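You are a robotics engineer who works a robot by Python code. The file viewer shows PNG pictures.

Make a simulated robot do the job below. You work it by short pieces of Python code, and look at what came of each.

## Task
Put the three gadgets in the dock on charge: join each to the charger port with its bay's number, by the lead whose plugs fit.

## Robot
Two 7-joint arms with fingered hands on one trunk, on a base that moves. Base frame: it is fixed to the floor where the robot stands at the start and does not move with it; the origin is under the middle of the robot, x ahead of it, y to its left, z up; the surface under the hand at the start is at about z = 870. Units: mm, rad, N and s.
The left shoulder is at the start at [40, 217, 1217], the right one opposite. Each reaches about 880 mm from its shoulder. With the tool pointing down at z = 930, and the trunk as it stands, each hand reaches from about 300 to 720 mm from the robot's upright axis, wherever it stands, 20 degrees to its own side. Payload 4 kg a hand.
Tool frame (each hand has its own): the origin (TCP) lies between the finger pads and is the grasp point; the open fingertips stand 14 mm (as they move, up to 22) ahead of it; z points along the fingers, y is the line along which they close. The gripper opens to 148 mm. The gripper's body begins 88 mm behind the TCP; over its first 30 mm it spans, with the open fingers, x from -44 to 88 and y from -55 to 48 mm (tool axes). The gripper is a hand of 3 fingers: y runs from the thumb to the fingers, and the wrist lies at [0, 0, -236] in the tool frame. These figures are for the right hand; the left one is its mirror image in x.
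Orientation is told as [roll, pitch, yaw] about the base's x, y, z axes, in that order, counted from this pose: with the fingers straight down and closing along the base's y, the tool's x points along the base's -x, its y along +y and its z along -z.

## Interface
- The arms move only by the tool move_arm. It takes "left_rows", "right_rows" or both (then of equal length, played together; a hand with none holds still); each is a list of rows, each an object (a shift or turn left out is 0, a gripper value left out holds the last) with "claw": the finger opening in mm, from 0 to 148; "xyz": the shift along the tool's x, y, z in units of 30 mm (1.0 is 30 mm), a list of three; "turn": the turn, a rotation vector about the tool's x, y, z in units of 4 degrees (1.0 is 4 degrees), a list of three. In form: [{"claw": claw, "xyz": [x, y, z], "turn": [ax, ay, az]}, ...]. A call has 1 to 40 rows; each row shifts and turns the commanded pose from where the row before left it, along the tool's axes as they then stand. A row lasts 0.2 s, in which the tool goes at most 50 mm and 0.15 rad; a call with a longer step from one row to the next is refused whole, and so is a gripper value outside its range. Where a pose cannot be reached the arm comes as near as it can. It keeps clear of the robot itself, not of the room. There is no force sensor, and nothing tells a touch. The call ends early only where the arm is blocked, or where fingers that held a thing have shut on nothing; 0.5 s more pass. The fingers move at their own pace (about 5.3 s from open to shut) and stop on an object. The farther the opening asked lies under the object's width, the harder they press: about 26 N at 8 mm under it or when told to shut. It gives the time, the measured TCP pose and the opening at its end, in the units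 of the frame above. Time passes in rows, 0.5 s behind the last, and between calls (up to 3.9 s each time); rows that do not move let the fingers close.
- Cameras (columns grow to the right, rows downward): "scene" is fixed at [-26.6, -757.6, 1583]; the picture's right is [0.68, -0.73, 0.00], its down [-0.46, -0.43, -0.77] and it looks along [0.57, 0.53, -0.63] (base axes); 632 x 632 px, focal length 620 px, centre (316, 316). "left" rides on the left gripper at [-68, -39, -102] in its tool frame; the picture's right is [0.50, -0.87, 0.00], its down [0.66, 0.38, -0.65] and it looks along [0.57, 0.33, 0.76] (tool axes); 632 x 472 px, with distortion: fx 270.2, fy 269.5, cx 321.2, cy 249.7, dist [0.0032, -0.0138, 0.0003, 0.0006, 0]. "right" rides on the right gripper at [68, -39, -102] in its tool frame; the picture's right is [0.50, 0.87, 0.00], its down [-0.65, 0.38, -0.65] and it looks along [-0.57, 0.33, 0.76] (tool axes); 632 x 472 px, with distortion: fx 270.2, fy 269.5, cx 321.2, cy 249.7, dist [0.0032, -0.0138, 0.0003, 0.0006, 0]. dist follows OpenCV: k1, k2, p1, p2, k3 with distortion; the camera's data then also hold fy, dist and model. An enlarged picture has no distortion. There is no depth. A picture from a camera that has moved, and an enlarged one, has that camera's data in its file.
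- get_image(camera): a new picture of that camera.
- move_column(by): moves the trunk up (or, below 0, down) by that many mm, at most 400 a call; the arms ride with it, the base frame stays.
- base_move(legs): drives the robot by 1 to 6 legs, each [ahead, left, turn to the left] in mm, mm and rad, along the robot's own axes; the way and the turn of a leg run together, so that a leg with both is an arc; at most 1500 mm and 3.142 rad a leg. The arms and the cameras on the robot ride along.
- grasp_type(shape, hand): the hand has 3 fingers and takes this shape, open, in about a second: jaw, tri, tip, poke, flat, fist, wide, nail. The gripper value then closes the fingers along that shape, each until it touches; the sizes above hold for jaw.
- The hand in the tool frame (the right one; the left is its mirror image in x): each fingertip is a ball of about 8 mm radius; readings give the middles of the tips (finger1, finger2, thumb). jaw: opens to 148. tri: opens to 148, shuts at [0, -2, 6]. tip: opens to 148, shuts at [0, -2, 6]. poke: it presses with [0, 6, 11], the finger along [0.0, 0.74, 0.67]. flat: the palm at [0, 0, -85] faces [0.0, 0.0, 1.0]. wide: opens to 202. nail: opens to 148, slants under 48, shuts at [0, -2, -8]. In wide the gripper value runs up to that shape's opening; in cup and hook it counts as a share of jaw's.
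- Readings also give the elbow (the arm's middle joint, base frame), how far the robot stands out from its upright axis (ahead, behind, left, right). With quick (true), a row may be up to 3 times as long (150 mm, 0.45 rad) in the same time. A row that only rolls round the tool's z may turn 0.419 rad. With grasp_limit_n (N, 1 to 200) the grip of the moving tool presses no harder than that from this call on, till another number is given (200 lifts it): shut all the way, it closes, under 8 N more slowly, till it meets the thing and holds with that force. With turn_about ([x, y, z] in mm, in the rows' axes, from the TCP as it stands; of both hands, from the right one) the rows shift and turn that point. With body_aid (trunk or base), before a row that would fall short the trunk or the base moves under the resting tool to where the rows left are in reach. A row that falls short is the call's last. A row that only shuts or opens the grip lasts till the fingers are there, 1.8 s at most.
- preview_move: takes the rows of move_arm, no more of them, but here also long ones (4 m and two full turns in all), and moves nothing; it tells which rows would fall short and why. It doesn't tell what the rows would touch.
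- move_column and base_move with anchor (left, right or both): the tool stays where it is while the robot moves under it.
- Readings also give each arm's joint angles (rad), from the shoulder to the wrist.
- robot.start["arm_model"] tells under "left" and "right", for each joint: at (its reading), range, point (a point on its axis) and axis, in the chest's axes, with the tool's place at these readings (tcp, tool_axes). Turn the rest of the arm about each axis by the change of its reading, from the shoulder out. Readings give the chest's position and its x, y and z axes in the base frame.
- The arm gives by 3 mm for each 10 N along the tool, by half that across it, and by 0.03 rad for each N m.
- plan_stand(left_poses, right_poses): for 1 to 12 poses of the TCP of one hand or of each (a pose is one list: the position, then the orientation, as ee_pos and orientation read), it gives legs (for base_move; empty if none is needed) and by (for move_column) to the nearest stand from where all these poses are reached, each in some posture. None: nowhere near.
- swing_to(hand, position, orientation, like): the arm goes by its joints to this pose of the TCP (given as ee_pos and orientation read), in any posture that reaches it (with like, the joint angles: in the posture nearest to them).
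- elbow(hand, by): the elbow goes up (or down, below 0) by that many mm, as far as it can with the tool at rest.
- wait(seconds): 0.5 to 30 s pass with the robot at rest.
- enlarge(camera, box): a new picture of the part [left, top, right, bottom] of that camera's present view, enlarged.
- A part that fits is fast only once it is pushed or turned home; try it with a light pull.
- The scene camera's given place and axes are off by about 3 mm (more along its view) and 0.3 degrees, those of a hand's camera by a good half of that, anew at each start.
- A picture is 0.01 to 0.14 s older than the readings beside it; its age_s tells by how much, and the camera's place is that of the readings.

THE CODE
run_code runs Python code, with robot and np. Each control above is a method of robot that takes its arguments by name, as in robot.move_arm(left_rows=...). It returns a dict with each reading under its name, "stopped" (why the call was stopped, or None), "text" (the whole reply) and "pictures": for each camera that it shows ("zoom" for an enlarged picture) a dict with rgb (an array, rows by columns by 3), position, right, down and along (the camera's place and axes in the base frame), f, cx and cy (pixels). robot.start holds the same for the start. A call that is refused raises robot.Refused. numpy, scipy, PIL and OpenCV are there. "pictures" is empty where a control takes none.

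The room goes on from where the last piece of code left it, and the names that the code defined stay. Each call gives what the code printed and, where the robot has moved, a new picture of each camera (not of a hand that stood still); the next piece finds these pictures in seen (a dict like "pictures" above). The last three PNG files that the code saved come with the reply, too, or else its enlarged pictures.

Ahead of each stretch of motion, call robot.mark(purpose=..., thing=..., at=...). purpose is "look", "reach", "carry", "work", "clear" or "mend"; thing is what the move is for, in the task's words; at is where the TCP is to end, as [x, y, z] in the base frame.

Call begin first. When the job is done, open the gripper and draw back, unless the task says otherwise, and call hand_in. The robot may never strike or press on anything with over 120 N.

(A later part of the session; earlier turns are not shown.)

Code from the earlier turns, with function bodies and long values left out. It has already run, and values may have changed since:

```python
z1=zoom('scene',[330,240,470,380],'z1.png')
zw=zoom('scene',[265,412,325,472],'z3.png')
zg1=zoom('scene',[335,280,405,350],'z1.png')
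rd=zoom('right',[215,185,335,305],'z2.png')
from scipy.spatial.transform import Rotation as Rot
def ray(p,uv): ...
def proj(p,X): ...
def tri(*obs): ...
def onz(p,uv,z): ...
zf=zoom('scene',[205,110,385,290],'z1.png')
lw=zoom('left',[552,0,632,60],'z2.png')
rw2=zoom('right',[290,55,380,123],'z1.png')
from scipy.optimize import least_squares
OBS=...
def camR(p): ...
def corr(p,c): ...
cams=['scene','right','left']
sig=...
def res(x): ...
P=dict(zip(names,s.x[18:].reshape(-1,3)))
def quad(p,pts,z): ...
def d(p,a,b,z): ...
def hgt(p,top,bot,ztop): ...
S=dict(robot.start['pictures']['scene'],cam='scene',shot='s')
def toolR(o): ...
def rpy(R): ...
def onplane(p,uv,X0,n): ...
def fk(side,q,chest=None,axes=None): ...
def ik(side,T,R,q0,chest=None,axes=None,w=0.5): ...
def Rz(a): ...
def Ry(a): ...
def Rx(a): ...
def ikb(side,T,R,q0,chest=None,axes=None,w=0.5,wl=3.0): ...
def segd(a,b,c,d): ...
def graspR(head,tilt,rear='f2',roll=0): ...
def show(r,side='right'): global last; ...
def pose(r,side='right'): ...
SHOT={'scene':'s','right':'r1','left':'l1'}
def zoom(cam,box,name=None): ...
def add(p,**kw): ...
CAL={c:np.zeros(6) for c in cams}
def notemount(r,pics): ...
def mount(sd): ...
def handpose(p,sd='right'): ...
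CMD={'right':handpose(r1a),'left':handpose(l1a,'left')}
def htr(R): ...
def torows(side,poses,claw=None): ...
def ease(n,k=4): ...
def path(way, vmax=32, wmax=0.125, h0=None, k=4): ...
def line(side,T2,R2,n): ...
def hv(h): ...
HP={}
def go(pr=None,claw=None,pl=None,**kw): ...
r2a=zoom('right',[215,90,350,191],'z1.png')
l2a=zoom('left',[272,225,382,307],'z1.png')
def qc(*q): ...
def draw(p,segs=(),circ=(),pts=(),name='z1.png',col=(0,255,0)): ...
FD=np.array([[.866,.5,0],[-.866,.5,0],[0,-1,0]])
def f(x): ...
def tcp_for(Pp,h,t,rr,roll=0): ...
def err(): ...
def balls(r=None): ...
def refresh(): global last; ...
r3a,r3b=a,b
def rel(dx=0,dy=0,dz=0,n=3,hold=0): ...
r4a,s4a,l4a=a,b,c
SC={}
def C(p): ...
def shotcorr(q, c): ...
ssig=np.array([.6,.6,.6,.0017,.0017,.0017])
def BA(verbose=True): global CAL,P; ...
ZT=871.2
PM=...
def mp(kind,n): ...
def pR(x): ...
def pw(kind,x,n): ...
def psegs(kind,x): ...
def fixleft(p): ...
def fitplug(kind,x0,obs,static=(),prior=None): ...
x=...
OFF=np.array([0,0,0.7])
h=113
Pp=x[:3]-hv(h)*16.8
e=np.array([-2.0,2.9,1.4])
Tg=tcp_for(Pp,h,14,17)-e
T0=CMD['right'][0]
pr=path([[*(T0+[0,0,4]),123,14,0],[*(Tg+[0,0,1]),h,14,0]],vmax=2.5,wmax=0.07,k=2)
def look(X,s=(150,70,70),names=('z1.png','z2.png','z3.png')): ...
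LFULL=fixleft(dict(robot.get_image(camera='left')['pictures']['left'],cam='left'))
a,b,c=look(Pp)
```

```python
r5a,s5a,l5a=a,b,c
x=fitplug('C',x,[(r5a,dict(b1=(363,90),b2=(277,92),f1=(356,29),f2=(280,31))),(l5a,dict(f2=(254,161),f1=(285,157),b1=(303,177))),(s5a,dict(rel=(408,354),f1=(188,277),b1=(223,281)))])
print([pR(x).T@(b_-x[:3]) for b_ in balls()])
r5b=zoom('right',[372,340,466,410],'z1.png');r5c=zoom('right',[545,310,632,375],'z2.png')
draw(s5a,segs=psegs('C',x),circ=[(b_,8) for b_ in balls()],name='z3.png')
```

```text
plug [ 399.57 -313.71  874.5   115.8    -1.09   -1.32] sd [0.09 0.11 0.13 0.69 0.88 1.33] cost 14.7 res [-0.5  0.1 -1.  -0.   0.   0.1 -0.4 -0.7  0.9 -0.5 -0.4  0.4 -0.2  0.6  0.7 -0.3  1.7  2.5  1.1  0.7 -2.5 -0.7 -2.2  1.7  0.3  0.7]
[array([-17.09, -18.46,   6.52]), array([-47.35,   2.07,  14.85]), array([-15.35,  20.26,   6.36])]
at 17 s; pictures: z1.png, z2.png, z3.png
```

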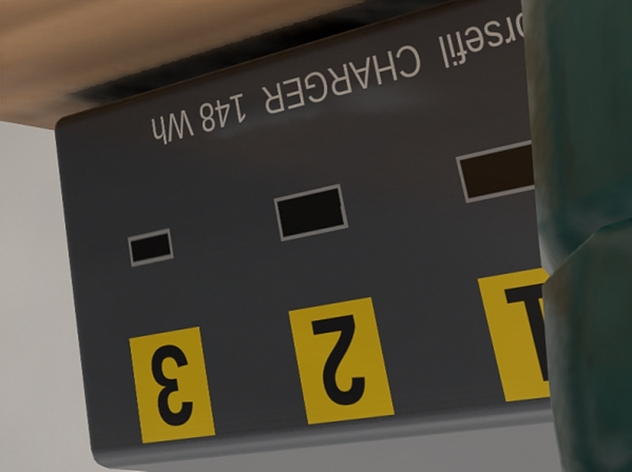

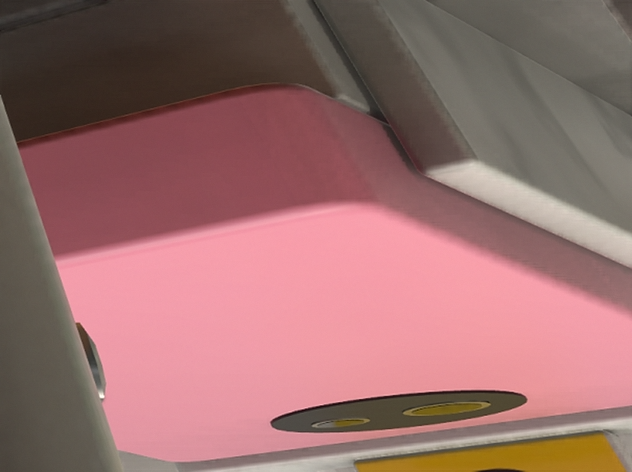

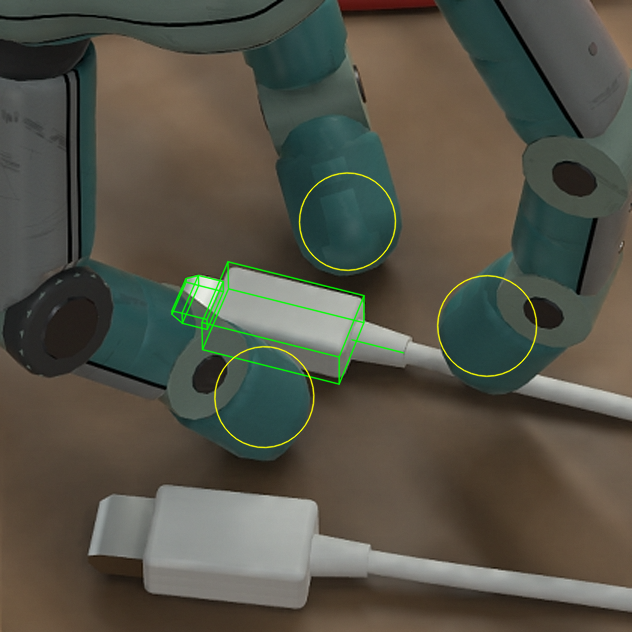

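```python
add(r5b,c3=qc((127,237),(171,228),(175,258),(130,267)),c2=qc((274,198),(341,183),(348,228),(281,241)),lab3=qc((129,339),(199,326),(215,435),(142,443)),lab2=qc((289,311),(372,297),(394,415),(308,424)))
h=115.8;Pp=x[:3]-hv(h)*16.6;Pp[2]=ZT+8
Tg=tcp_for(Pp,h,14,17)-err();print(Tg-CMD['right'][0])
robot.mark(purpose='reach',thing="white lead's small plug",at=Tg.round().tolist())
pr=line('right',Tg,graspR(h,14),2);pr+=[pr[-1]]*5
r=go(pr,[25,25,25,14,14,14,14],grasp_limit_n=5)
print(balls());a,b,c=look(Pp)
```

```text
[ 0.88  2.   -1.63]
stopped None t 19.5
  ee_pos [409.8, -335.3, 887.4]
  orientation [0.123, -0.214, -1.66]
  opening 14.5
  fingertips [[10.8, 7.0, 5.2], [-6.8, 4.1, 3.1], [0.1, -13.7, 4.4]]
  joint angles [-0.599, 1.751, 0.061, 2.368, -2.491, 1.52, -2.159]
  elbow [285.3, -505.5, 1254.2]
 cmd [ 411.99 -337.28  885.73] [115.8  14.   -0. ] cam-based [ 409.42 -334.72  886.79] [115.73  14.09   0.15]
[array([ 417.89, -325.94,  879.62]), array([ 413.29, -342.43,  885.04]), array([ 396.38, -334.91,  880.19])]
at 20 s; pictures: scene, right, z1.png, z2.png, z3.png
```

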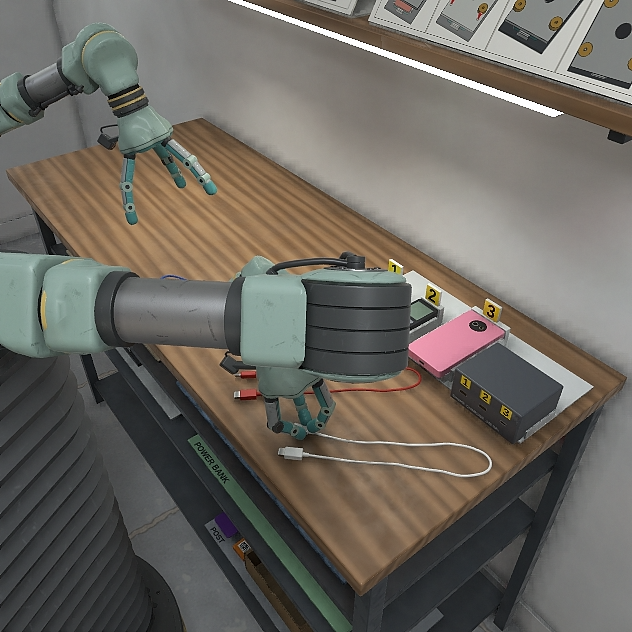

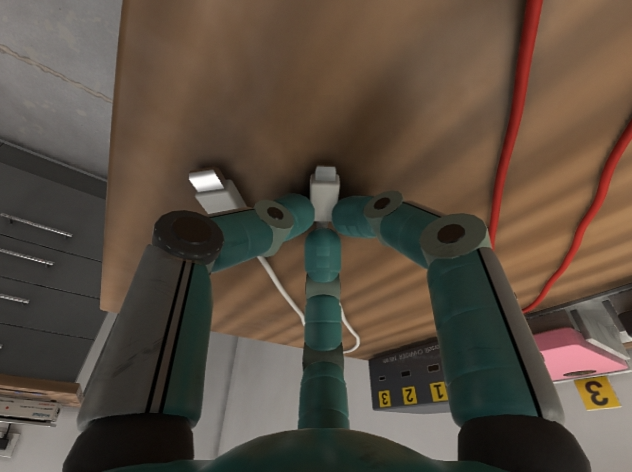

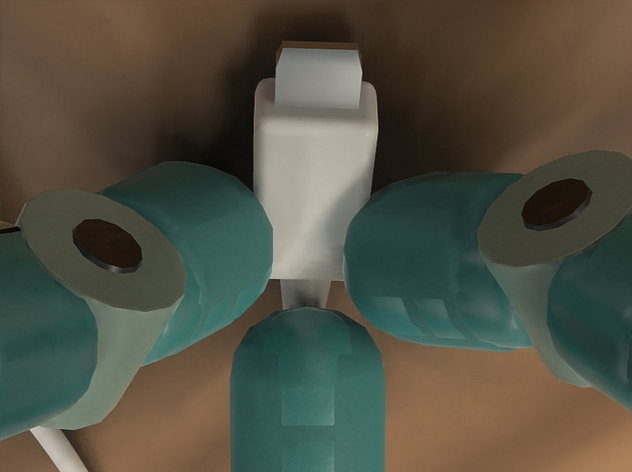

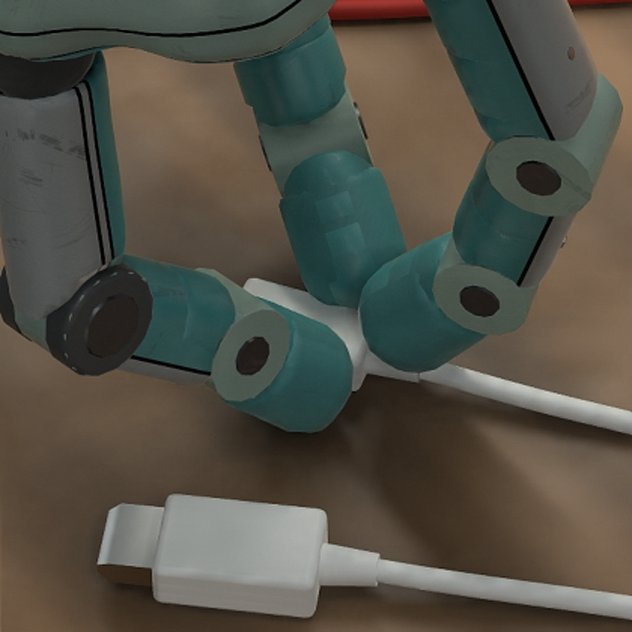

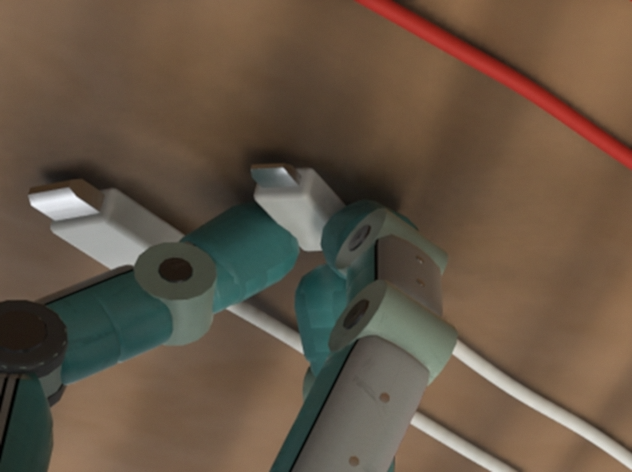

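```python
r6a,s6a,l6a=a,b,c
x=fitplug('C',x,[(r6a,dict(b1=(359,109),b2=(276,106),f1=(356,50),f2=(282,48))),(l6a,dict(f2=(251,169),f1=(282,166),b1=(299,186))),(s6a,dict(rel=(420,372)))])
print([pR(x).T@(b_-x[:3]) for b_ in balls()])
T,R=HP['right']
Xc=tri((C(r6a),(107,245)),(C(l6a),(175,269)));print(Xc,R.T@(Xc[0]-T))
Xo=onplane(C(s6a),(252,355),Xc[0]-16.8*R[:,0],R[:,0]);print(Xo,R.T@(Xo-T))
Xn=tri((C(r6a),(170,161)),(C(l6a),(243,203)),(C(s6a),(295,430)));print(Xn,R.T@(Xn[0]-T))
robot.mark(purpose='carry',thing="white lead's small plug",at=[620,-212,920])
r=go(path([[*(CMD['right'][0]+[3,3,26]),113,14,0]],vmax=8,k=3))
print(balls());a,b,c=look(Pp+[3,3,26])
```

```text
plug [ 400.1  -315.5   874.07  113.76   -0.39   -0.06] sd [0.13 0.38 0.18 0.74 1.28 1.4 ] cost 3.1 res [-0.6 -0.2 -0.1  0.   0.1 -0.  -0.4 -0.8 -0.8 -0.   0.8  0.4  0.3  0.4 -0.6 -0.6  0.7  1.1 -0.3 -0.7  0.5 -0.5]
[array([-16.69, -12.09,   5.65]), array([-29.89,  -1.23,  11.17]), array([-16.22,  11.22,   6.24])]
(array([ 382.61, -322.75,  894.99]), [0.01, 0.01]) [  7.61 -26.32 -13.36]
[ 381.3  -338.76  900.17] [ -9.19 -26.02 -14.99]
(array([ 391.37, -335.71,  869.52]), [1.27, 1.21, 1.61]) [  1.16 -19.89  15.11]
stopped None t 21.2
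  ee_pos [412.9, -332.5, 912.3]
  orientation [0.125, -0.216, -1.705]
  opening 13.8
  fingertips [[13.2, 7.8, 5.8], [-13.6, 7.5, 5.9], [-0.1, -15.3, 6.0]]
  joint angles [-0.496, 1.754, 0.058, 2.381, -2.435, 1.602, -2.182]
  elbow [285.5, -509.0, 1263.4]
 cmd [ 414.99 -334.28  911.73] [113.  14.   0.] cam-based [ 413.86 -332.43  912.76] [113.18  14.33   0.1 ]
[array([ 423.89, -321.95,  904.58]), array([ 420.13, -347.89,  910.21]), array([ 399.39, -332.45,  904.42])]
at 21 s; pictures: scene, right, z1.png, z2.png, z3.png
```

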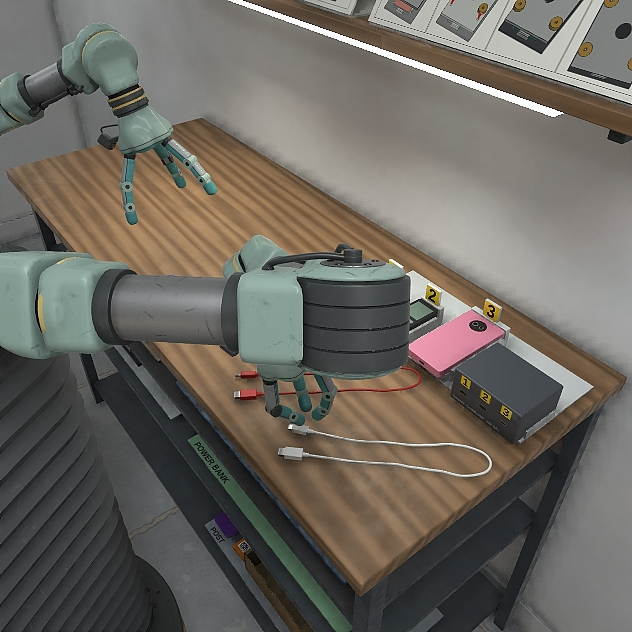

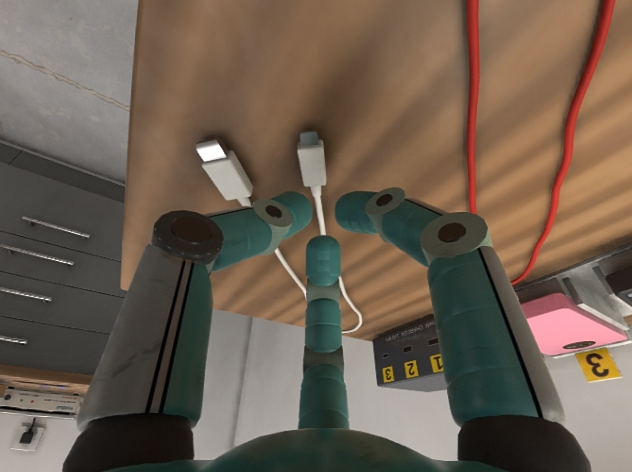

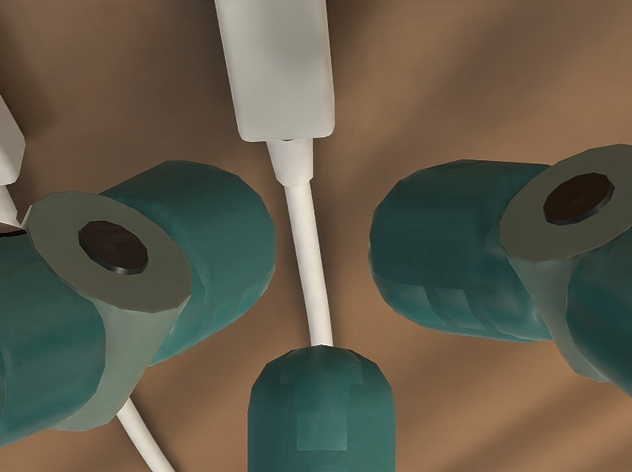

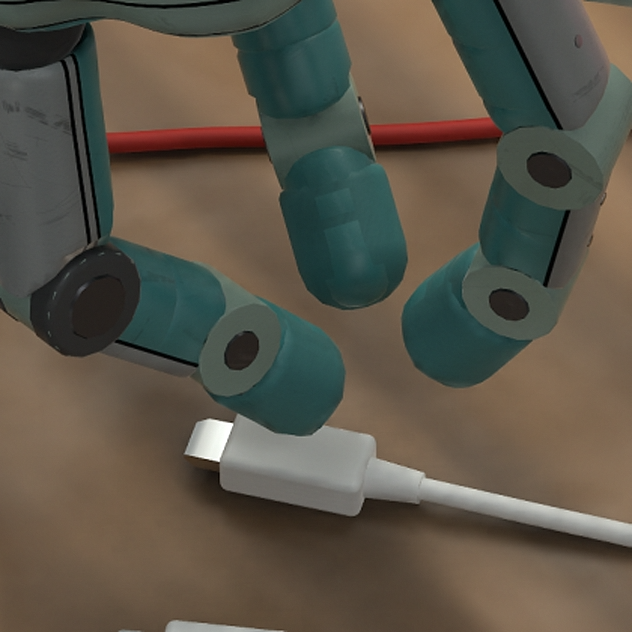

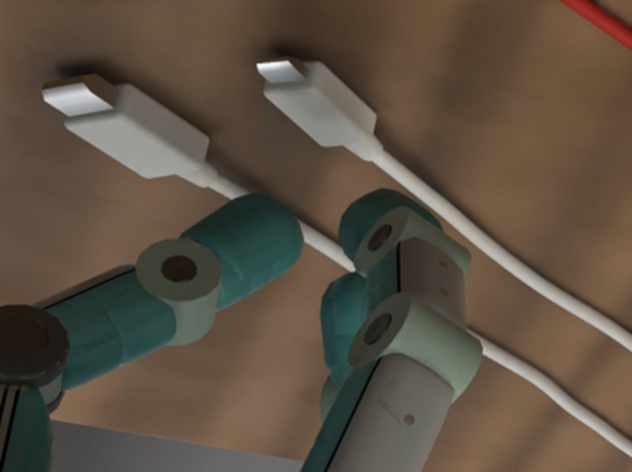

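```python
robot.mark(purpose='mend',thing="white lead's small plug",at=[412,-335,925])
r=go(path([[*(CMD['right'][0]+[-3,0,14]),118,10,0]],vmax=8,k=2))
r=robot.grasp_type(shape='nail',hand='right');show(r)
r=go([CMD['right']]*3,28)
print(balls());a,b,c=look(HP['right'][0]+[0,0,-10],s=(260,100,100))
```

```text
stopped None t 22.4
  ee_pos [411.9, -331.2, 926.8]
  orientation [0.087, -0.152, -1.616]
  opening 13.8
  fingertips [[13.2, 7.8, 5.8], [-13.6, 7.5, 5.9], [-0.1, -15.3, 6.0]]
  joint angles [-0.091, 1.752, -0.283, 2.372, -2.313, 1.539, -2.34]
  elbow [257.9, -516.6, 1273.4]
 cmd [ 411.99 -334.28  925.73] [118.  10.   0.] cam-based [ 411.01 -331.55  928.  ] [117.74  10.13   0.03]
stopped None t 23.3
  ee_pos [411.7, -331.3, 926.7]
  orientation [0.087, -0.152, -1.616]
  opening 138.5
  fingertips [[68.2, 39.1, 7.5], [-64.8, 37.8, 7.5], [-0.2, -78.4, 6.3]]
  joint angles [-0.093, 1.752, -0.281, 2.374, -2.314, 1.541, -2.34]
  elbow [257.5, -517.3, 1273.6]
stopped None t 26.1
  ee_pos [411.8, -331.3, 926.7]
  orientation [0.087, -0.152, -1.616]
  opening 29.3
  fingertips [[19.5, 11.2, -7.8], [-19.5, 10.5, -8.1], [-0.1, -21.7, -7.7]]
  joint angles [-0.093, 1.752, -0.281, 2.374, -2.314, 1.541, -2.34]
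  elbow [257.8, -516.4, 1273.4]
 cmd [ 411.99 -334.28  925.73] [118.  10.   0.] cam-based [ 410.98 -331.58  927.82] [117.72  10.15   0.03]
[array([ 422.45, -311.59,  932.81]), array([ 419.93, -350.02,  939.  ]), array([ 388.8 , -329.87,  932.82])]
at 26 s; pictures: scene, right, z1.png, z2.png, z3.png
```

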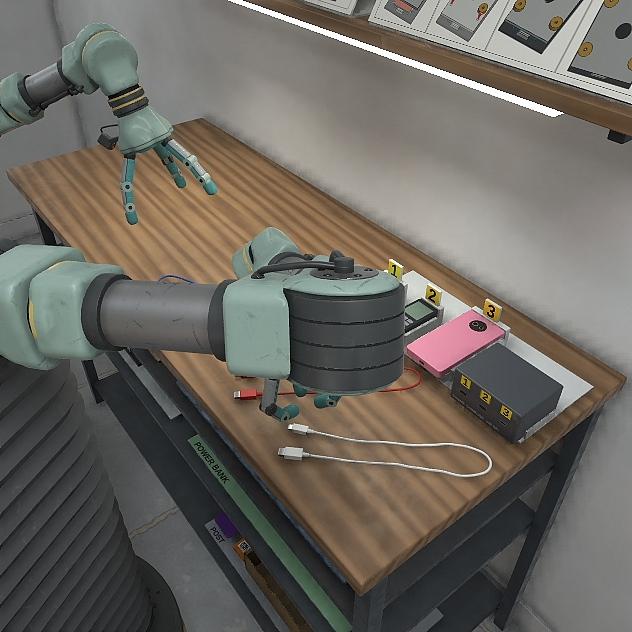

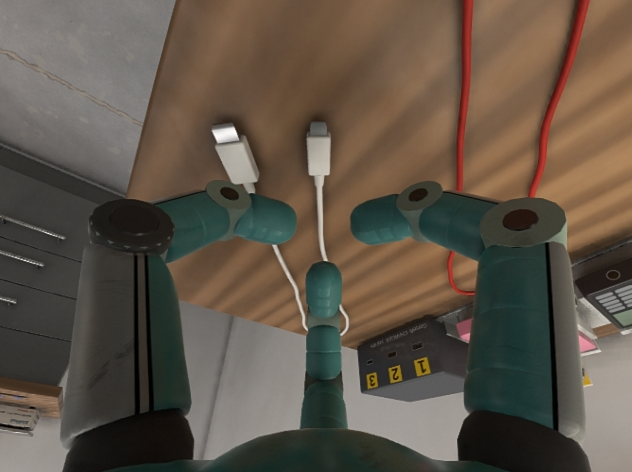

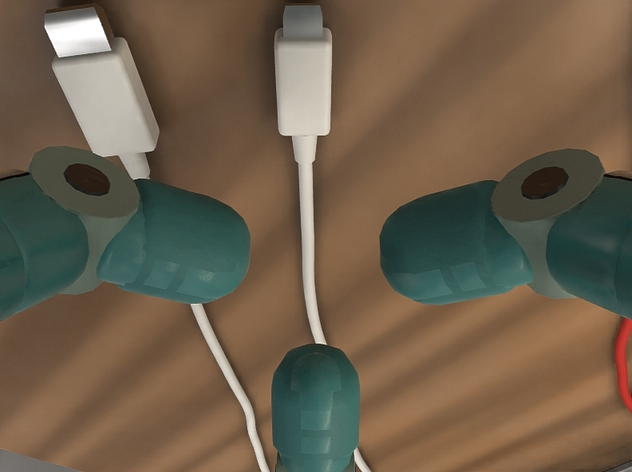

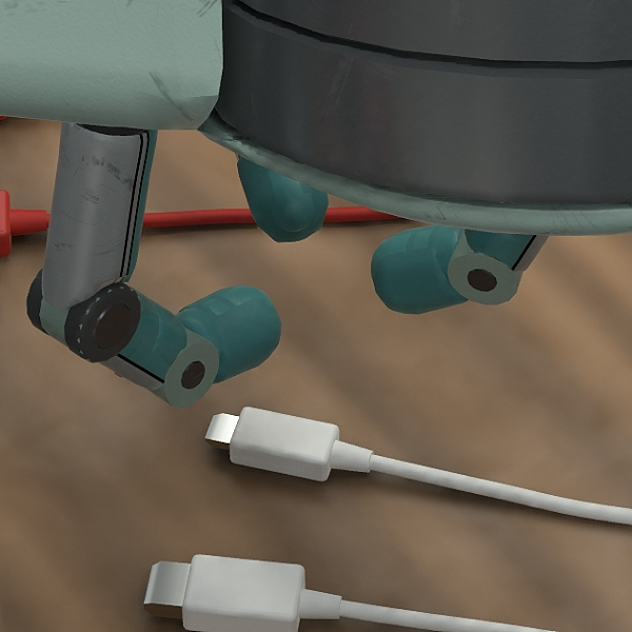

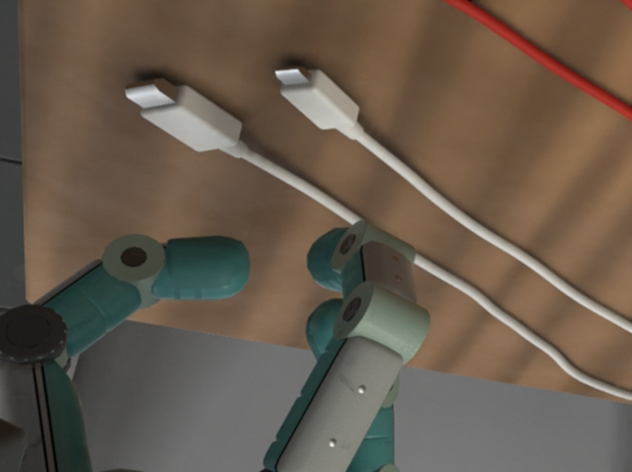

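```python
r7a,s7a,l7a=a,b,c
T,R=HP['right']
Xc=tri((C(a),(86,179)),(C(c),(133,256)));print(Xc,R.T@(Xc[0]-T))
r7b=zoom('right',[195,105,345,217],'z1.png')
l7b=fixleft(zoom('left',[160,245,205,279],'z2.png'))
r7c=zoom('right',[225,175,395,260],'z3.png')
n=hv(-9.65)
for uv in [(76,105),(255,240),(72,222),(250,352)]:
    X=onplane(C(zg1),uv,P['g1'],n);print(Rz(-9.65).T@(X-P['g1']))
```

```text
(array([ 366.37, -321.06,  935.95]), [0.39, 0.39]) [  7.09 -44.04 -13.29]
[ 0.   24.37 16.72]
[  0.   -29.49  16.5 ]
[  0.    24.36 -12.59]
[  0.   -30.   -10.91]
at 26 s; pictures: z1.png, z2.png, z3.png
```

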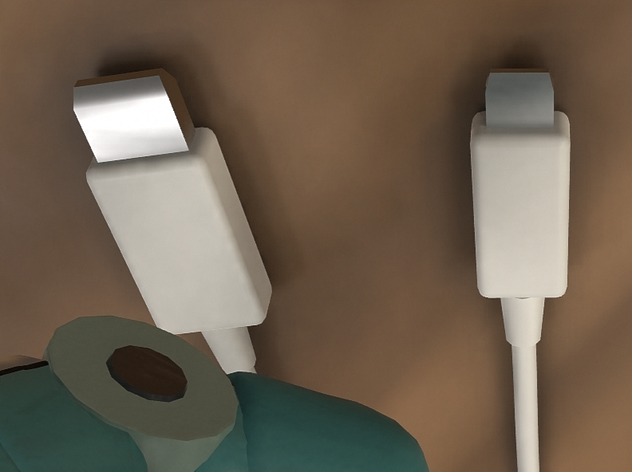

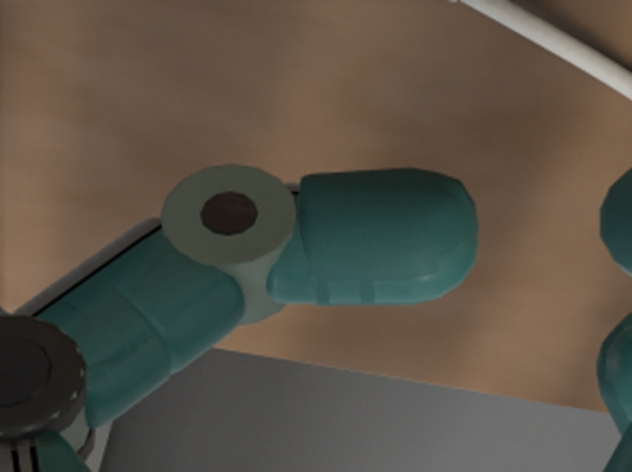

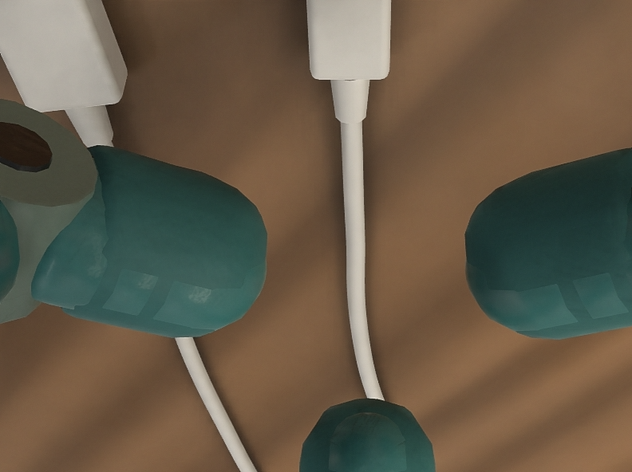

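```python
x=fitplug('C',x,[(r7b,dict(b1=(553,126),b2=(486,126),f1=(549,73),f2=(491,73))),(l7a,dict(f2=(275,72),f1=(297,68),b1=(309,82))),(s7a,dict(rel=(372,463),f1=(214,415),f2=(205,437),b1=(238,417)))],
   static=[(r7b,dict(wA_b1=(190,151),wA_b2=(98,162),wA_f1=(160,76),wA_f2=(74,87)))])
xA=np.r_[(P['wA_b1']+P['wA_b2'])/2-[0,0,2.25],125.4,0,0]
for nm,v in dict(fr=[0,-8.3,4.1],rr=[-25.6,-8.3,4.1],tip=[8.9,-6,2]).items(): print(nm,pR(x).T@(pw('A',xA,v)-x[:3]))
```

```text
plug [ 398.66 -315.14  874.67  117.98   -1.08    0.38] sd [0.1  0.1  0.14 0.74 1.07 1.67] cost 18.9 res [-0.6 -0.1 -1.3 -0.2  0.1  0.9  0.4 -0.2  0.6  0.5 -0.2 -0.8 -1.4 -0.2  1.   0.1  0.9  2.3  2.2  0.8 -3.  -0.1 -1.1  0.6 -0.9  1.1  1.6 -0.1 -0.9
 -0.4  0.5  0.4 -0.4 -0.2  1.3  0.7]
fr [-1.76 39.36  4.4 ]
rr [-27.14  36.06   4.9 ]
tip [ 6.73 42.78  2.12]
at 26 s; pictures: none, as the robot has not moved
```

```python
ZTIP=-8
def tcp_for(Pp,h,t,rr,roll=0):
    R=graspR(h,t,roll=roll);return np.array(Pp)-R@(-FD[1]*rr/2+[0,0,ZTIP]+OFF)
h=112;Pp=x[:3]-hv(118)*16+3.3*hv(118-90);Pp[2]=ZT+7.6
e=np.array([-2.0,2.7,1.5])
Tg=tcp_for(Pp,h,14,17)-e;print(Tg)
robot.mark(purpose='reach',thing="white lead's small plug",at=Tg.round().tolist())
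pr=path([[*(Tg+[0,0,8]+1.5*hv(h+90)),h,14,0],[*Tg,h,14,0]],vmax=10,k=3)
r=go(pr,25)
print([pR(x).T@(b_-x[:3]) for b_ in balls()]);a,b,c=look(Pp,s=(200,90,70))
```

```text
[ 414.83 -339.71  872.27]
stopped None t 28.2
  ee_pos [414.6, -337.5, 873.7]
  orientation [0.119, -0.211, -1.723]
  opening 24.2
  fingertips [[17.6, 9.3, -7.6], [-17.1, 9.8, -7.8], [-0.4, -21.1, -7.4]]
  joint angles [-0.717, 1.728, 0.175, 2.328, -2.492, 1.531, -2.133]
  elbow [284.0, -507.5, 1239.4]
 cmd [ 414.83 -339.71  872.27] [112.  14.   0.] cam-based [ 414.85 -338.73  872.84] [112.15  13.77   0.21]
[array([-18.24, -21.22,   2.79]), array([-45.59,  -1.36,  10.64]), array([-15.05,  13.96,   2.51])]
at 28 s; pictures: scene, right, z1.png, z2.png, z3.png
```

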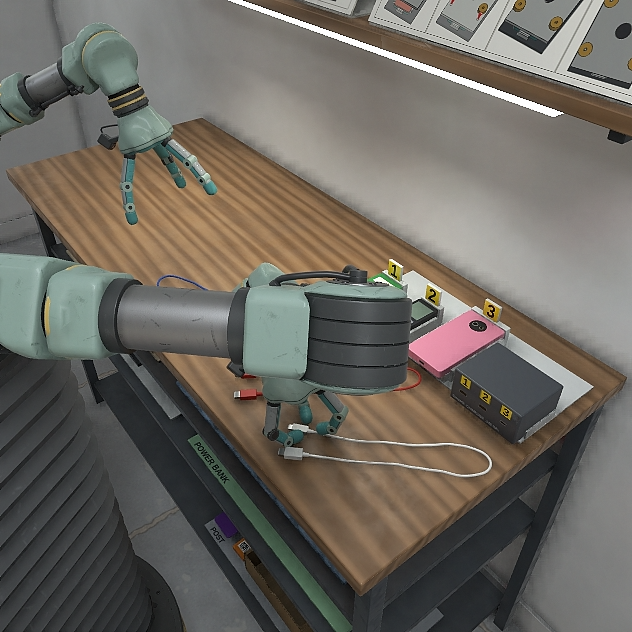

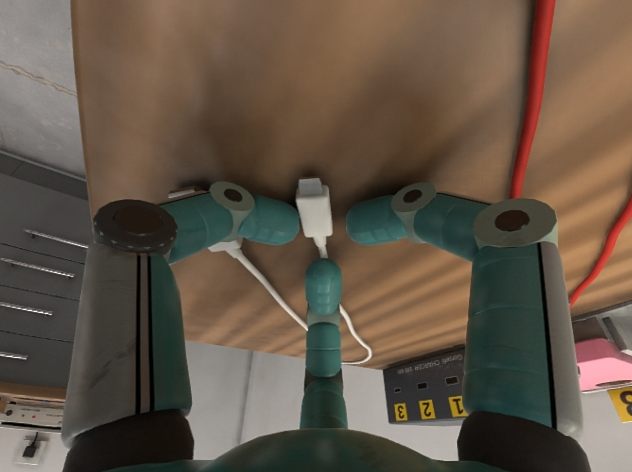

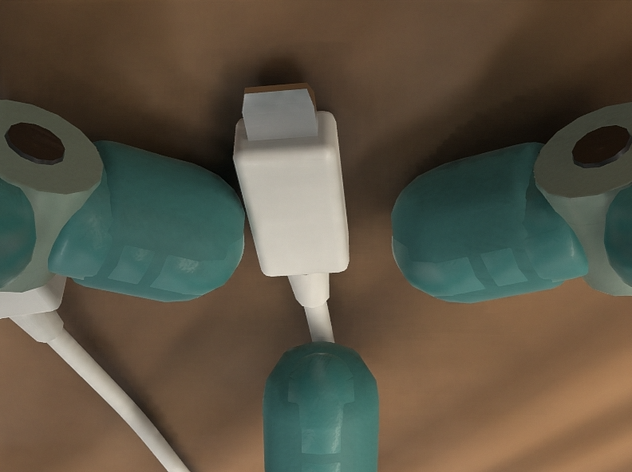

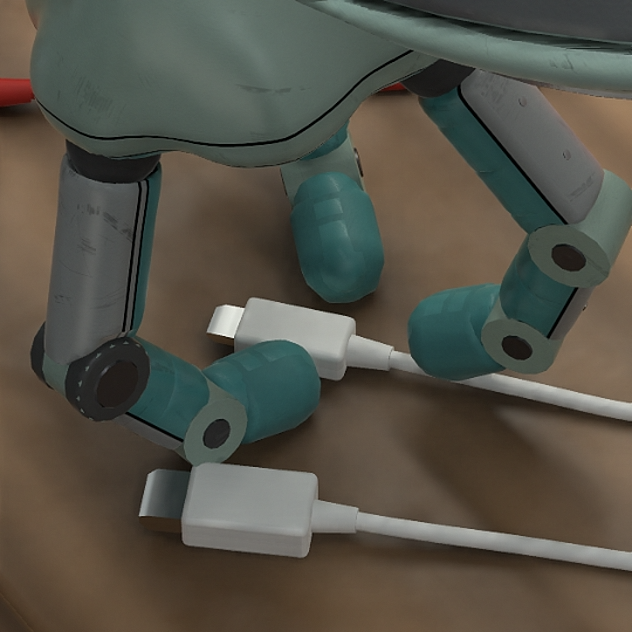

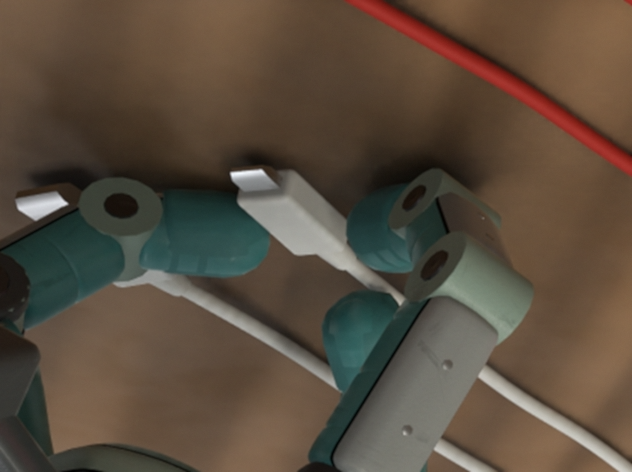

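```python
r8a,s8a,l8a=a,b,c
x=fitplug('C',x,[(a,dict(b1=(319,135),b2=(247,139),f1=(307,89),f2=(245,93))),(c,dict(f2=(230,174),f1=(261,169),b1=(279,188))),(b,dict(rel=(392,358),f1=(216,307),f2=(207,332),b1=(243,309)))],prior=np.array([9,9,.3,9,.3,.3]))
T,R=HP['right']
Xc=tri((C(a),(34,143)),(C(c),(120,205)));print(Xc,R.T@(Xc[0]-T))
Xo=onplane(C(b),(216,433),Xc[0]-16.8*R[:,0],R[:,0]);print(Xo,R.T@(Xo-T))
Xc=tri((C(a),(603,144)),(C(c),(414,196)));print(Xc,R.T@(Xc[0]-T))
tips=[T+R@(FD[i]*20.3+[0,0,-8]+OFF) for i in range(3)];print(tips)
for p,nm in ((a,'z1.png'),(b,'z2.png'),(c,'z3.png')): draw(p,segs=psegs('C',x),circ=[(t,8) for t in tips],name=nm)
```

```text
plug [ 398.59 -315.11  874.66  118.65   -1.04    0.27] sd [0.08 0.1  0.09 0.46 0.28 0.29] cost 18.0 res [-2.2  0.2 -0.5 -0.1  0.1  0.4 -0.4 -0.8  1.3  1.5 -0.1 -1.4 -1.2  0.5  0.5 -0.3  0.7  1.7  1.7  0.7 -2.8  0.4 -1.1  0.7 -1.5  0.7  1.6 -0.1 -0.
  0.  -0.   0.1  0.1 -0.4]
(array([ 371.59, -321.46,  881.22]), [0.27, 0.27]) [  8.64 -43.8  -15.7 ]
[ 369.29 -337.68  884.95] [ -8.16 -43.62 -15.93]
(array([ 430.04, -298.2 ,  881.03]), [0.09, 0.09]) [ 39.72  10.9  -15.63]
[array([ 426.79, -321.37,  877.46]), array([ 421.65, -355.37,  884.77]), array([ 394.21, -334.59,  877.58])]
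at 28 s; pictures: z1.png, z2.png, z3.png
```

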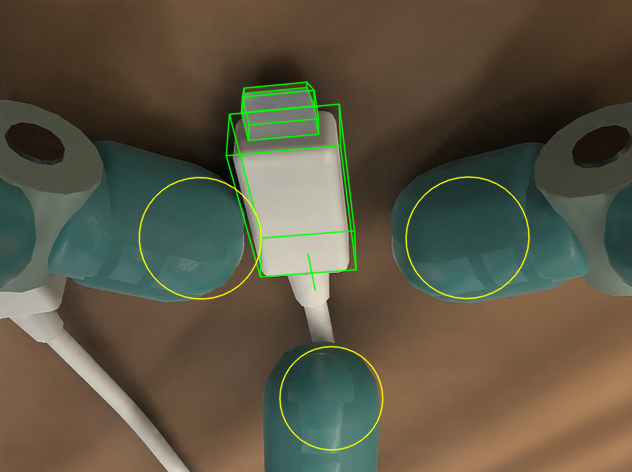

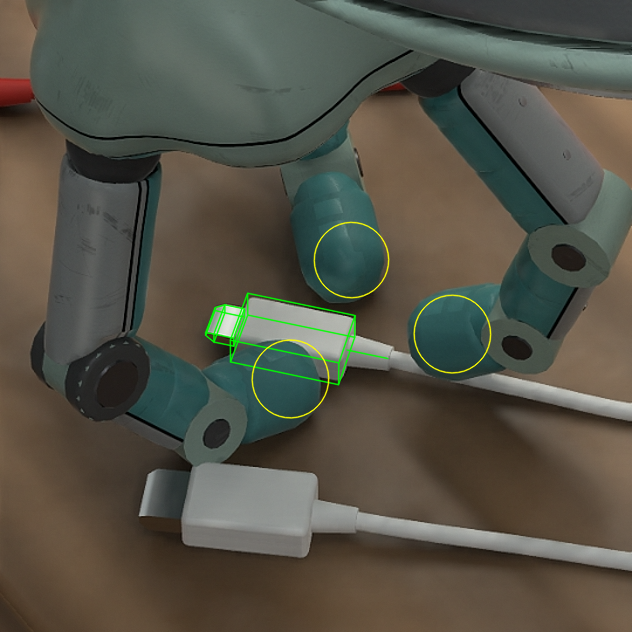

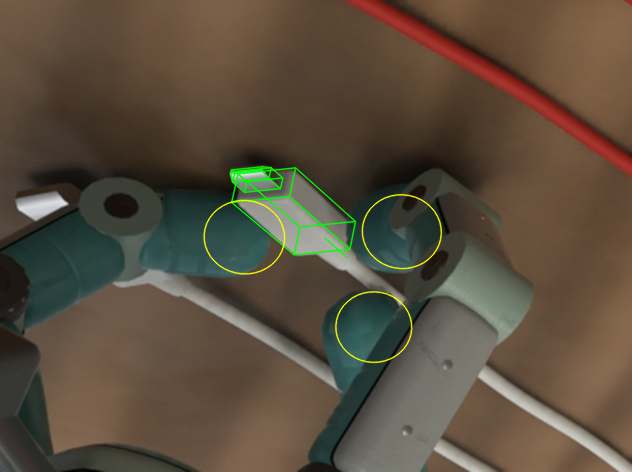

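```python
v=1.8*hv(h)
pr=rel(v[0],v[1],-1.5,2,5)
r=go(pr,[25,25,25,12,12,12,12],grasp_limit_n=5)
print([pR(x).T@(b_-x[:3]) for b_ in balls()]);a,b,c=look(Pp,s=(200,90,70))
```

```text
stopped None t 30.3
  ee_pos [413.2, -336.9, 872.7]
  orientation [0.119, -0.211, -1.721]
  opening 14.4
  fingertips [[13.2, 8.5, -8.4], [-12.1, 7.0, -7.8], [0.2, -14.9, -8.4]]
  joint angles [-0.744, 1.74, 0.187, 2.334, -2.492, 1.518, -2.112]
  elbow [291.3, -505.8, 1242.2]
 cmd [ 414.16 -338.04  870.77] [112.  14.   0.] cam-based [ 412.33 -336.86  873.3 ] [112.08  13.84   0.21]
[array([-18.45, -16.51,   4.76]), array([-37.32,  -0.26,   9.55]), array([-14.95,  10.03,   4.56])]
at 30 s; pictures: scene, right, z1.png, z2.png, z3.png
```

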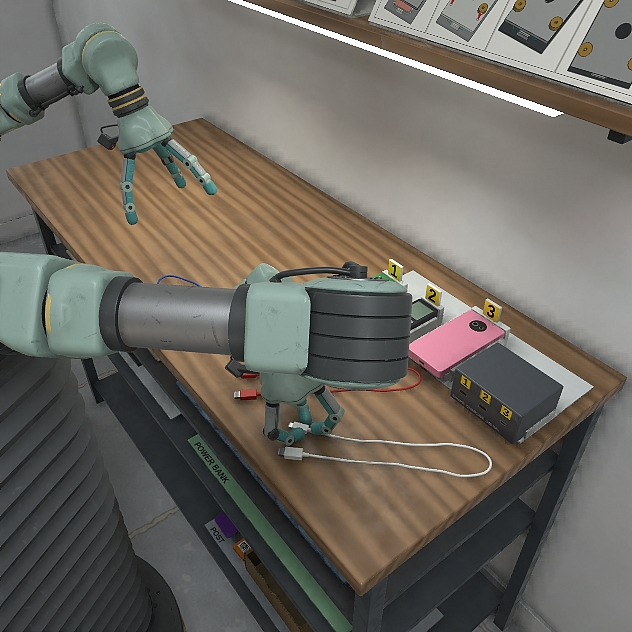

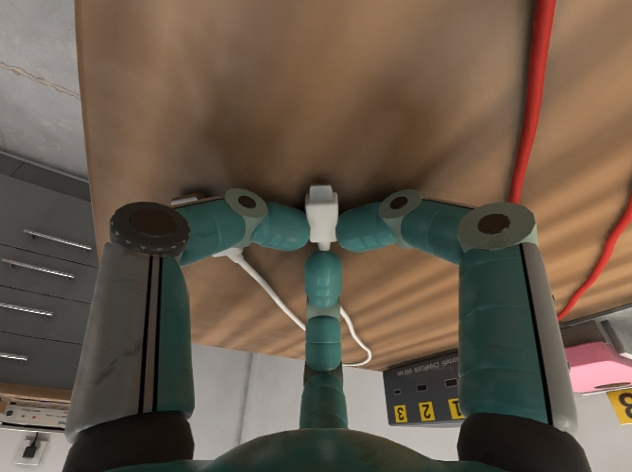

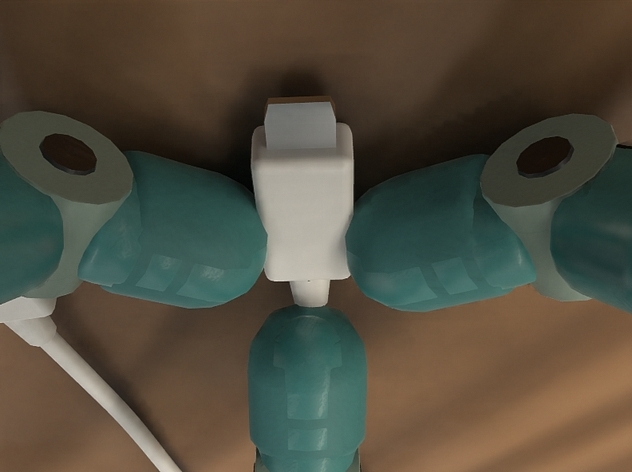

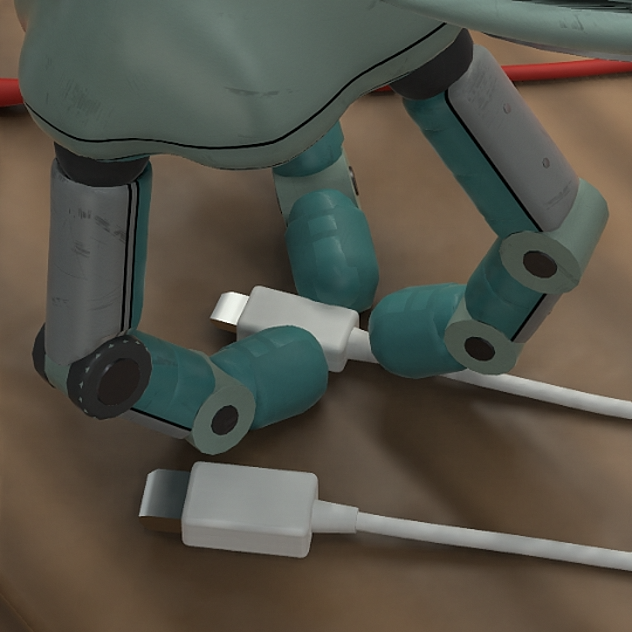

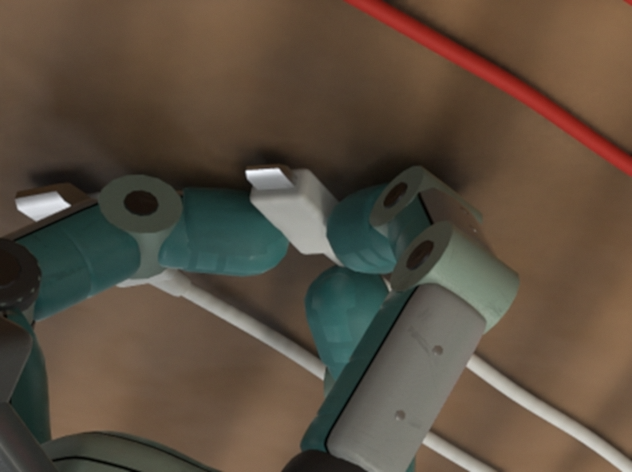

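```python
robot.mark(purpose='carry',thing="white lead's small plug",at=[620,-212,910])
pr=[CMD['right']]*2+path([[*(CMD['right'][0]+[2,1,24]),112,14,0]],vmax=8,k=3)
r=go(pr,8.5)
print(balls());a,b,c=look(Pp+[2,1,24],s=(200,90,70))
```

```text
stopped None t 32.4
  ee_pos [414.4, -334.9, 895.0]
  orientation [0.126, -0.216, -1.723]
  opening 14.3
  fingertips [[11.6, 7.5, -8.4], [-12.8, 6.5, -7.9], [0.2, -14.9, -8.4]]
  joint angles [-0.592, 1.724, 0.131, 2.36, -2.468, 1.609, -2.18]
  elbow [280.1, -507.4, 1247.7]
 cmd [ 416.16 -337.04  894.77] [112.  14.   0.] cam-based [ 414.64 -335.29  895.46] [112.11  14.14   0.08]
[array([ 423.03, -323.27,  901.37]), array([ 418.5 , -346.83,  905.94]), array([ 399.29, -331.51,  901.08])]
at 32 s; pictures: scene, right, z1.png, z2.png, z3.png
```

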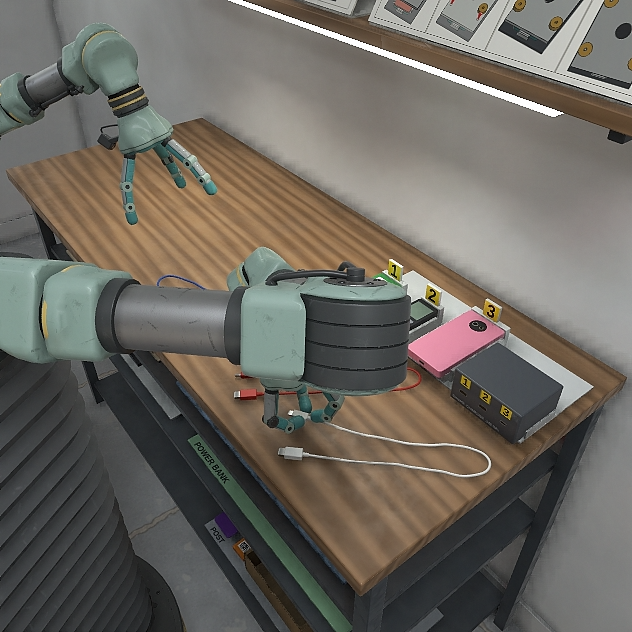

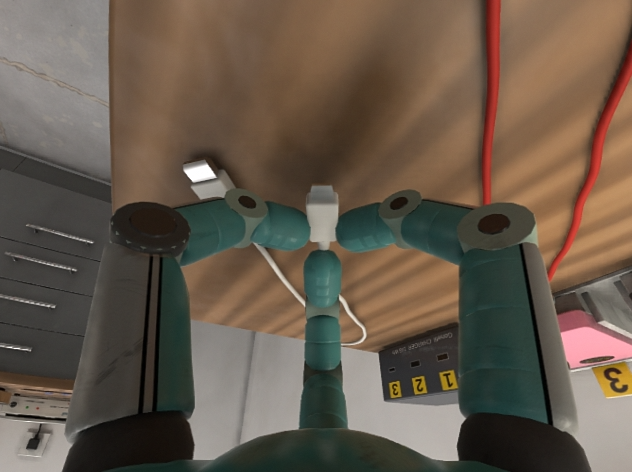

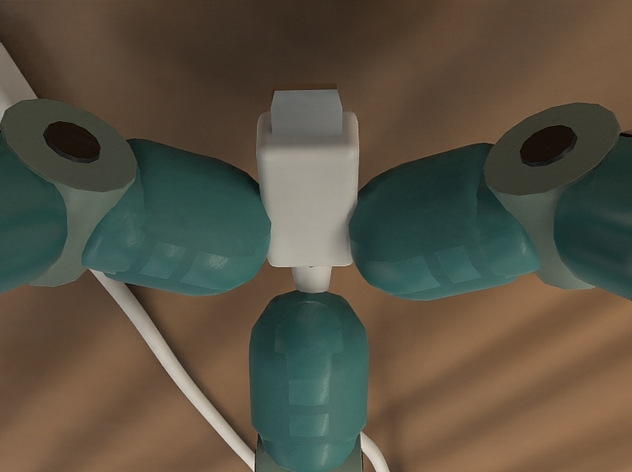

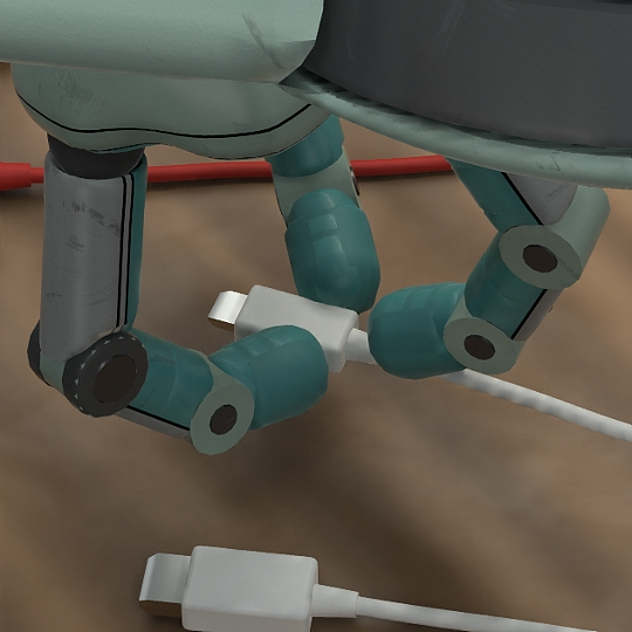

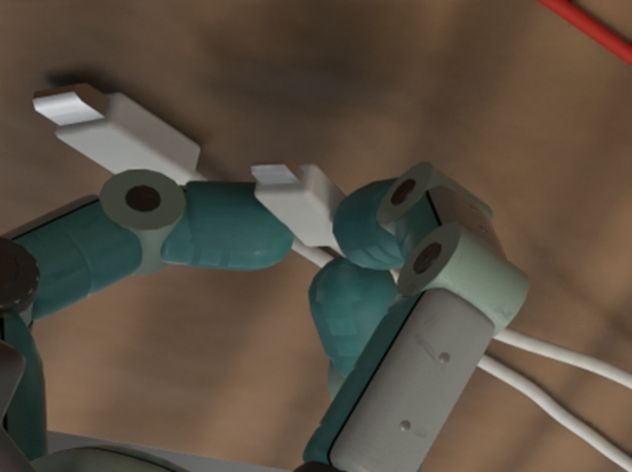

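```python
x=fitplug('C',x+[3,2,23,-5,0,0],[(a,dict(b1=(342,135),b2=(271,135),f1=(337,89),f2=(274,90))),(c,dict(f2=(251,166),f1=(283,164),b1=(300,182))),(b,dict(f1=(220,292),f2=(208,316),b1=(248,295),b2=(235,324)))])
def inhand(x):
    # plug pose relative to the commanded hand pose
    T,R=CMD['right'];return R.T@(x[:3]-T),R.T@pR(x)
def hand_for(xp,IH):
    R=pR(xp)@IH[1].T;return np.r_[xp[:3]-R@IH[0],htr(R)]
HD=-9.65
def at_port(port,kind,gap,dy=0,dz=0):
    return np.r_[P[port]-hv(HD)*(PM[kind]['tl']+gap)+hv(HD+90)*dy+[0,0,dz],HD,0,0]
IH=inhand(x);w=hand_for(at_port('g1','C',12),IH);print(w)
w1=hand_for(at_port('g1','C',50,dy=-8,dz=3),IH);w1[3]+=8
pr=path([[480,-275,915,60,14,0],w1,w],vmax=18,wmax=0.11);print(len(pr))
print(robot.preview_move(right_rows=torows('right',pr))['text'])
```

```text
plug [ 403.76 -311.34  898.29  113.99   -0.82   -0.79] sd [0.1  0.11 0.12 0.73 1.24 1.08] cost 15.8 res [-0.3  1.1 -1.3 -0.1  0.   0.1 -0.  -0.7  0.9  0.4 -0.3 -0.1 -0.4  0.   0.5  0.7  2.1  1.6  2.   1.7 -1.6  0.9 -1.7  1.5 -0.4  0.8 -1.5  0.4]
[ 604.48 -209.8   904.99  -11.44   14.85    0.79]
24
every row is in reach
right fingertips at the last pose, as now bent (base frame): [[609.0, -222.0, 912.0], [593.0, -206.0, 918.0], [615.0, -197.0, 912.0]]
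at 32 s; pictures: scene
```

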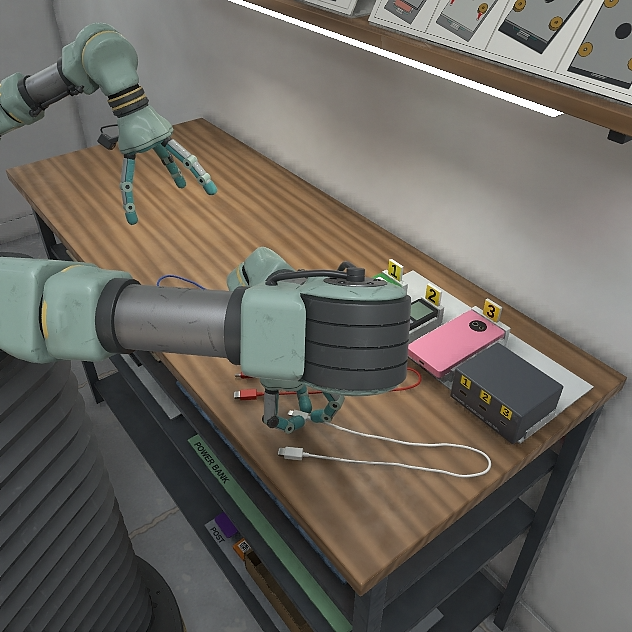

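```python
print(proj(C(zf),C(rd)['position']),zf['f']/np.linalg.norm(C(rd)['position']-zf['position']))
D=lambda X,k:Rz(HD).T@(X-P[k])
X=onz(C(zg1),(603,68),922);print('radio rear',D(X,'g1'))
for uv in [(268,87),(325,125),(262,150),(318,188)]: print('sign1',D(onplane(C(z1),uv,X+3*hv(HD),hv(HD)),'g1'))
wf=hand_for(at_port('g1','C',-6.35),IH);Rf=graspR(wf[3],wf[4],roll=wf[5]);print('camera',D(wf[:3]+Rf@mount('right')[0],'g1'))
print('sign2',tri((C(z1),(441,197)),(C(l2a),(592,343))),tri((C(z1),(498,238)),(C(l2a),(542,364))))
la=fixleft(zoom('left',[340,235,420,295],'z1.png'))
lb=fixleft(zoom('left',[150,220,270,340],'z2.png'))
sa=zoom('scene',[85,105,165,185],'z3.png');draw(sa,pts=[C(l2a)['position']],name='z3.png')
```

```text
[259.23 274.06] 3.8651756201529204
radio rear [ 93.8  -27.41  13.89]
sign1 [96.8  12.89 52.37]
sign1 [ 96.8  -20.02  51.98]
sign1 [96.8  13.1  21.46]
sign1 [ 96.8  -19.84  21.32]
camera [72.56 -5.37 75.77]
sign2 (array([ 754.38, -302.14,  943.38]), [0.07, 0.07]) (array([ 749.2 , -332.43,  941.94]), [0.1, 0.1])
at 32 s; pictures: z1.png, z2.png, z3.png
```

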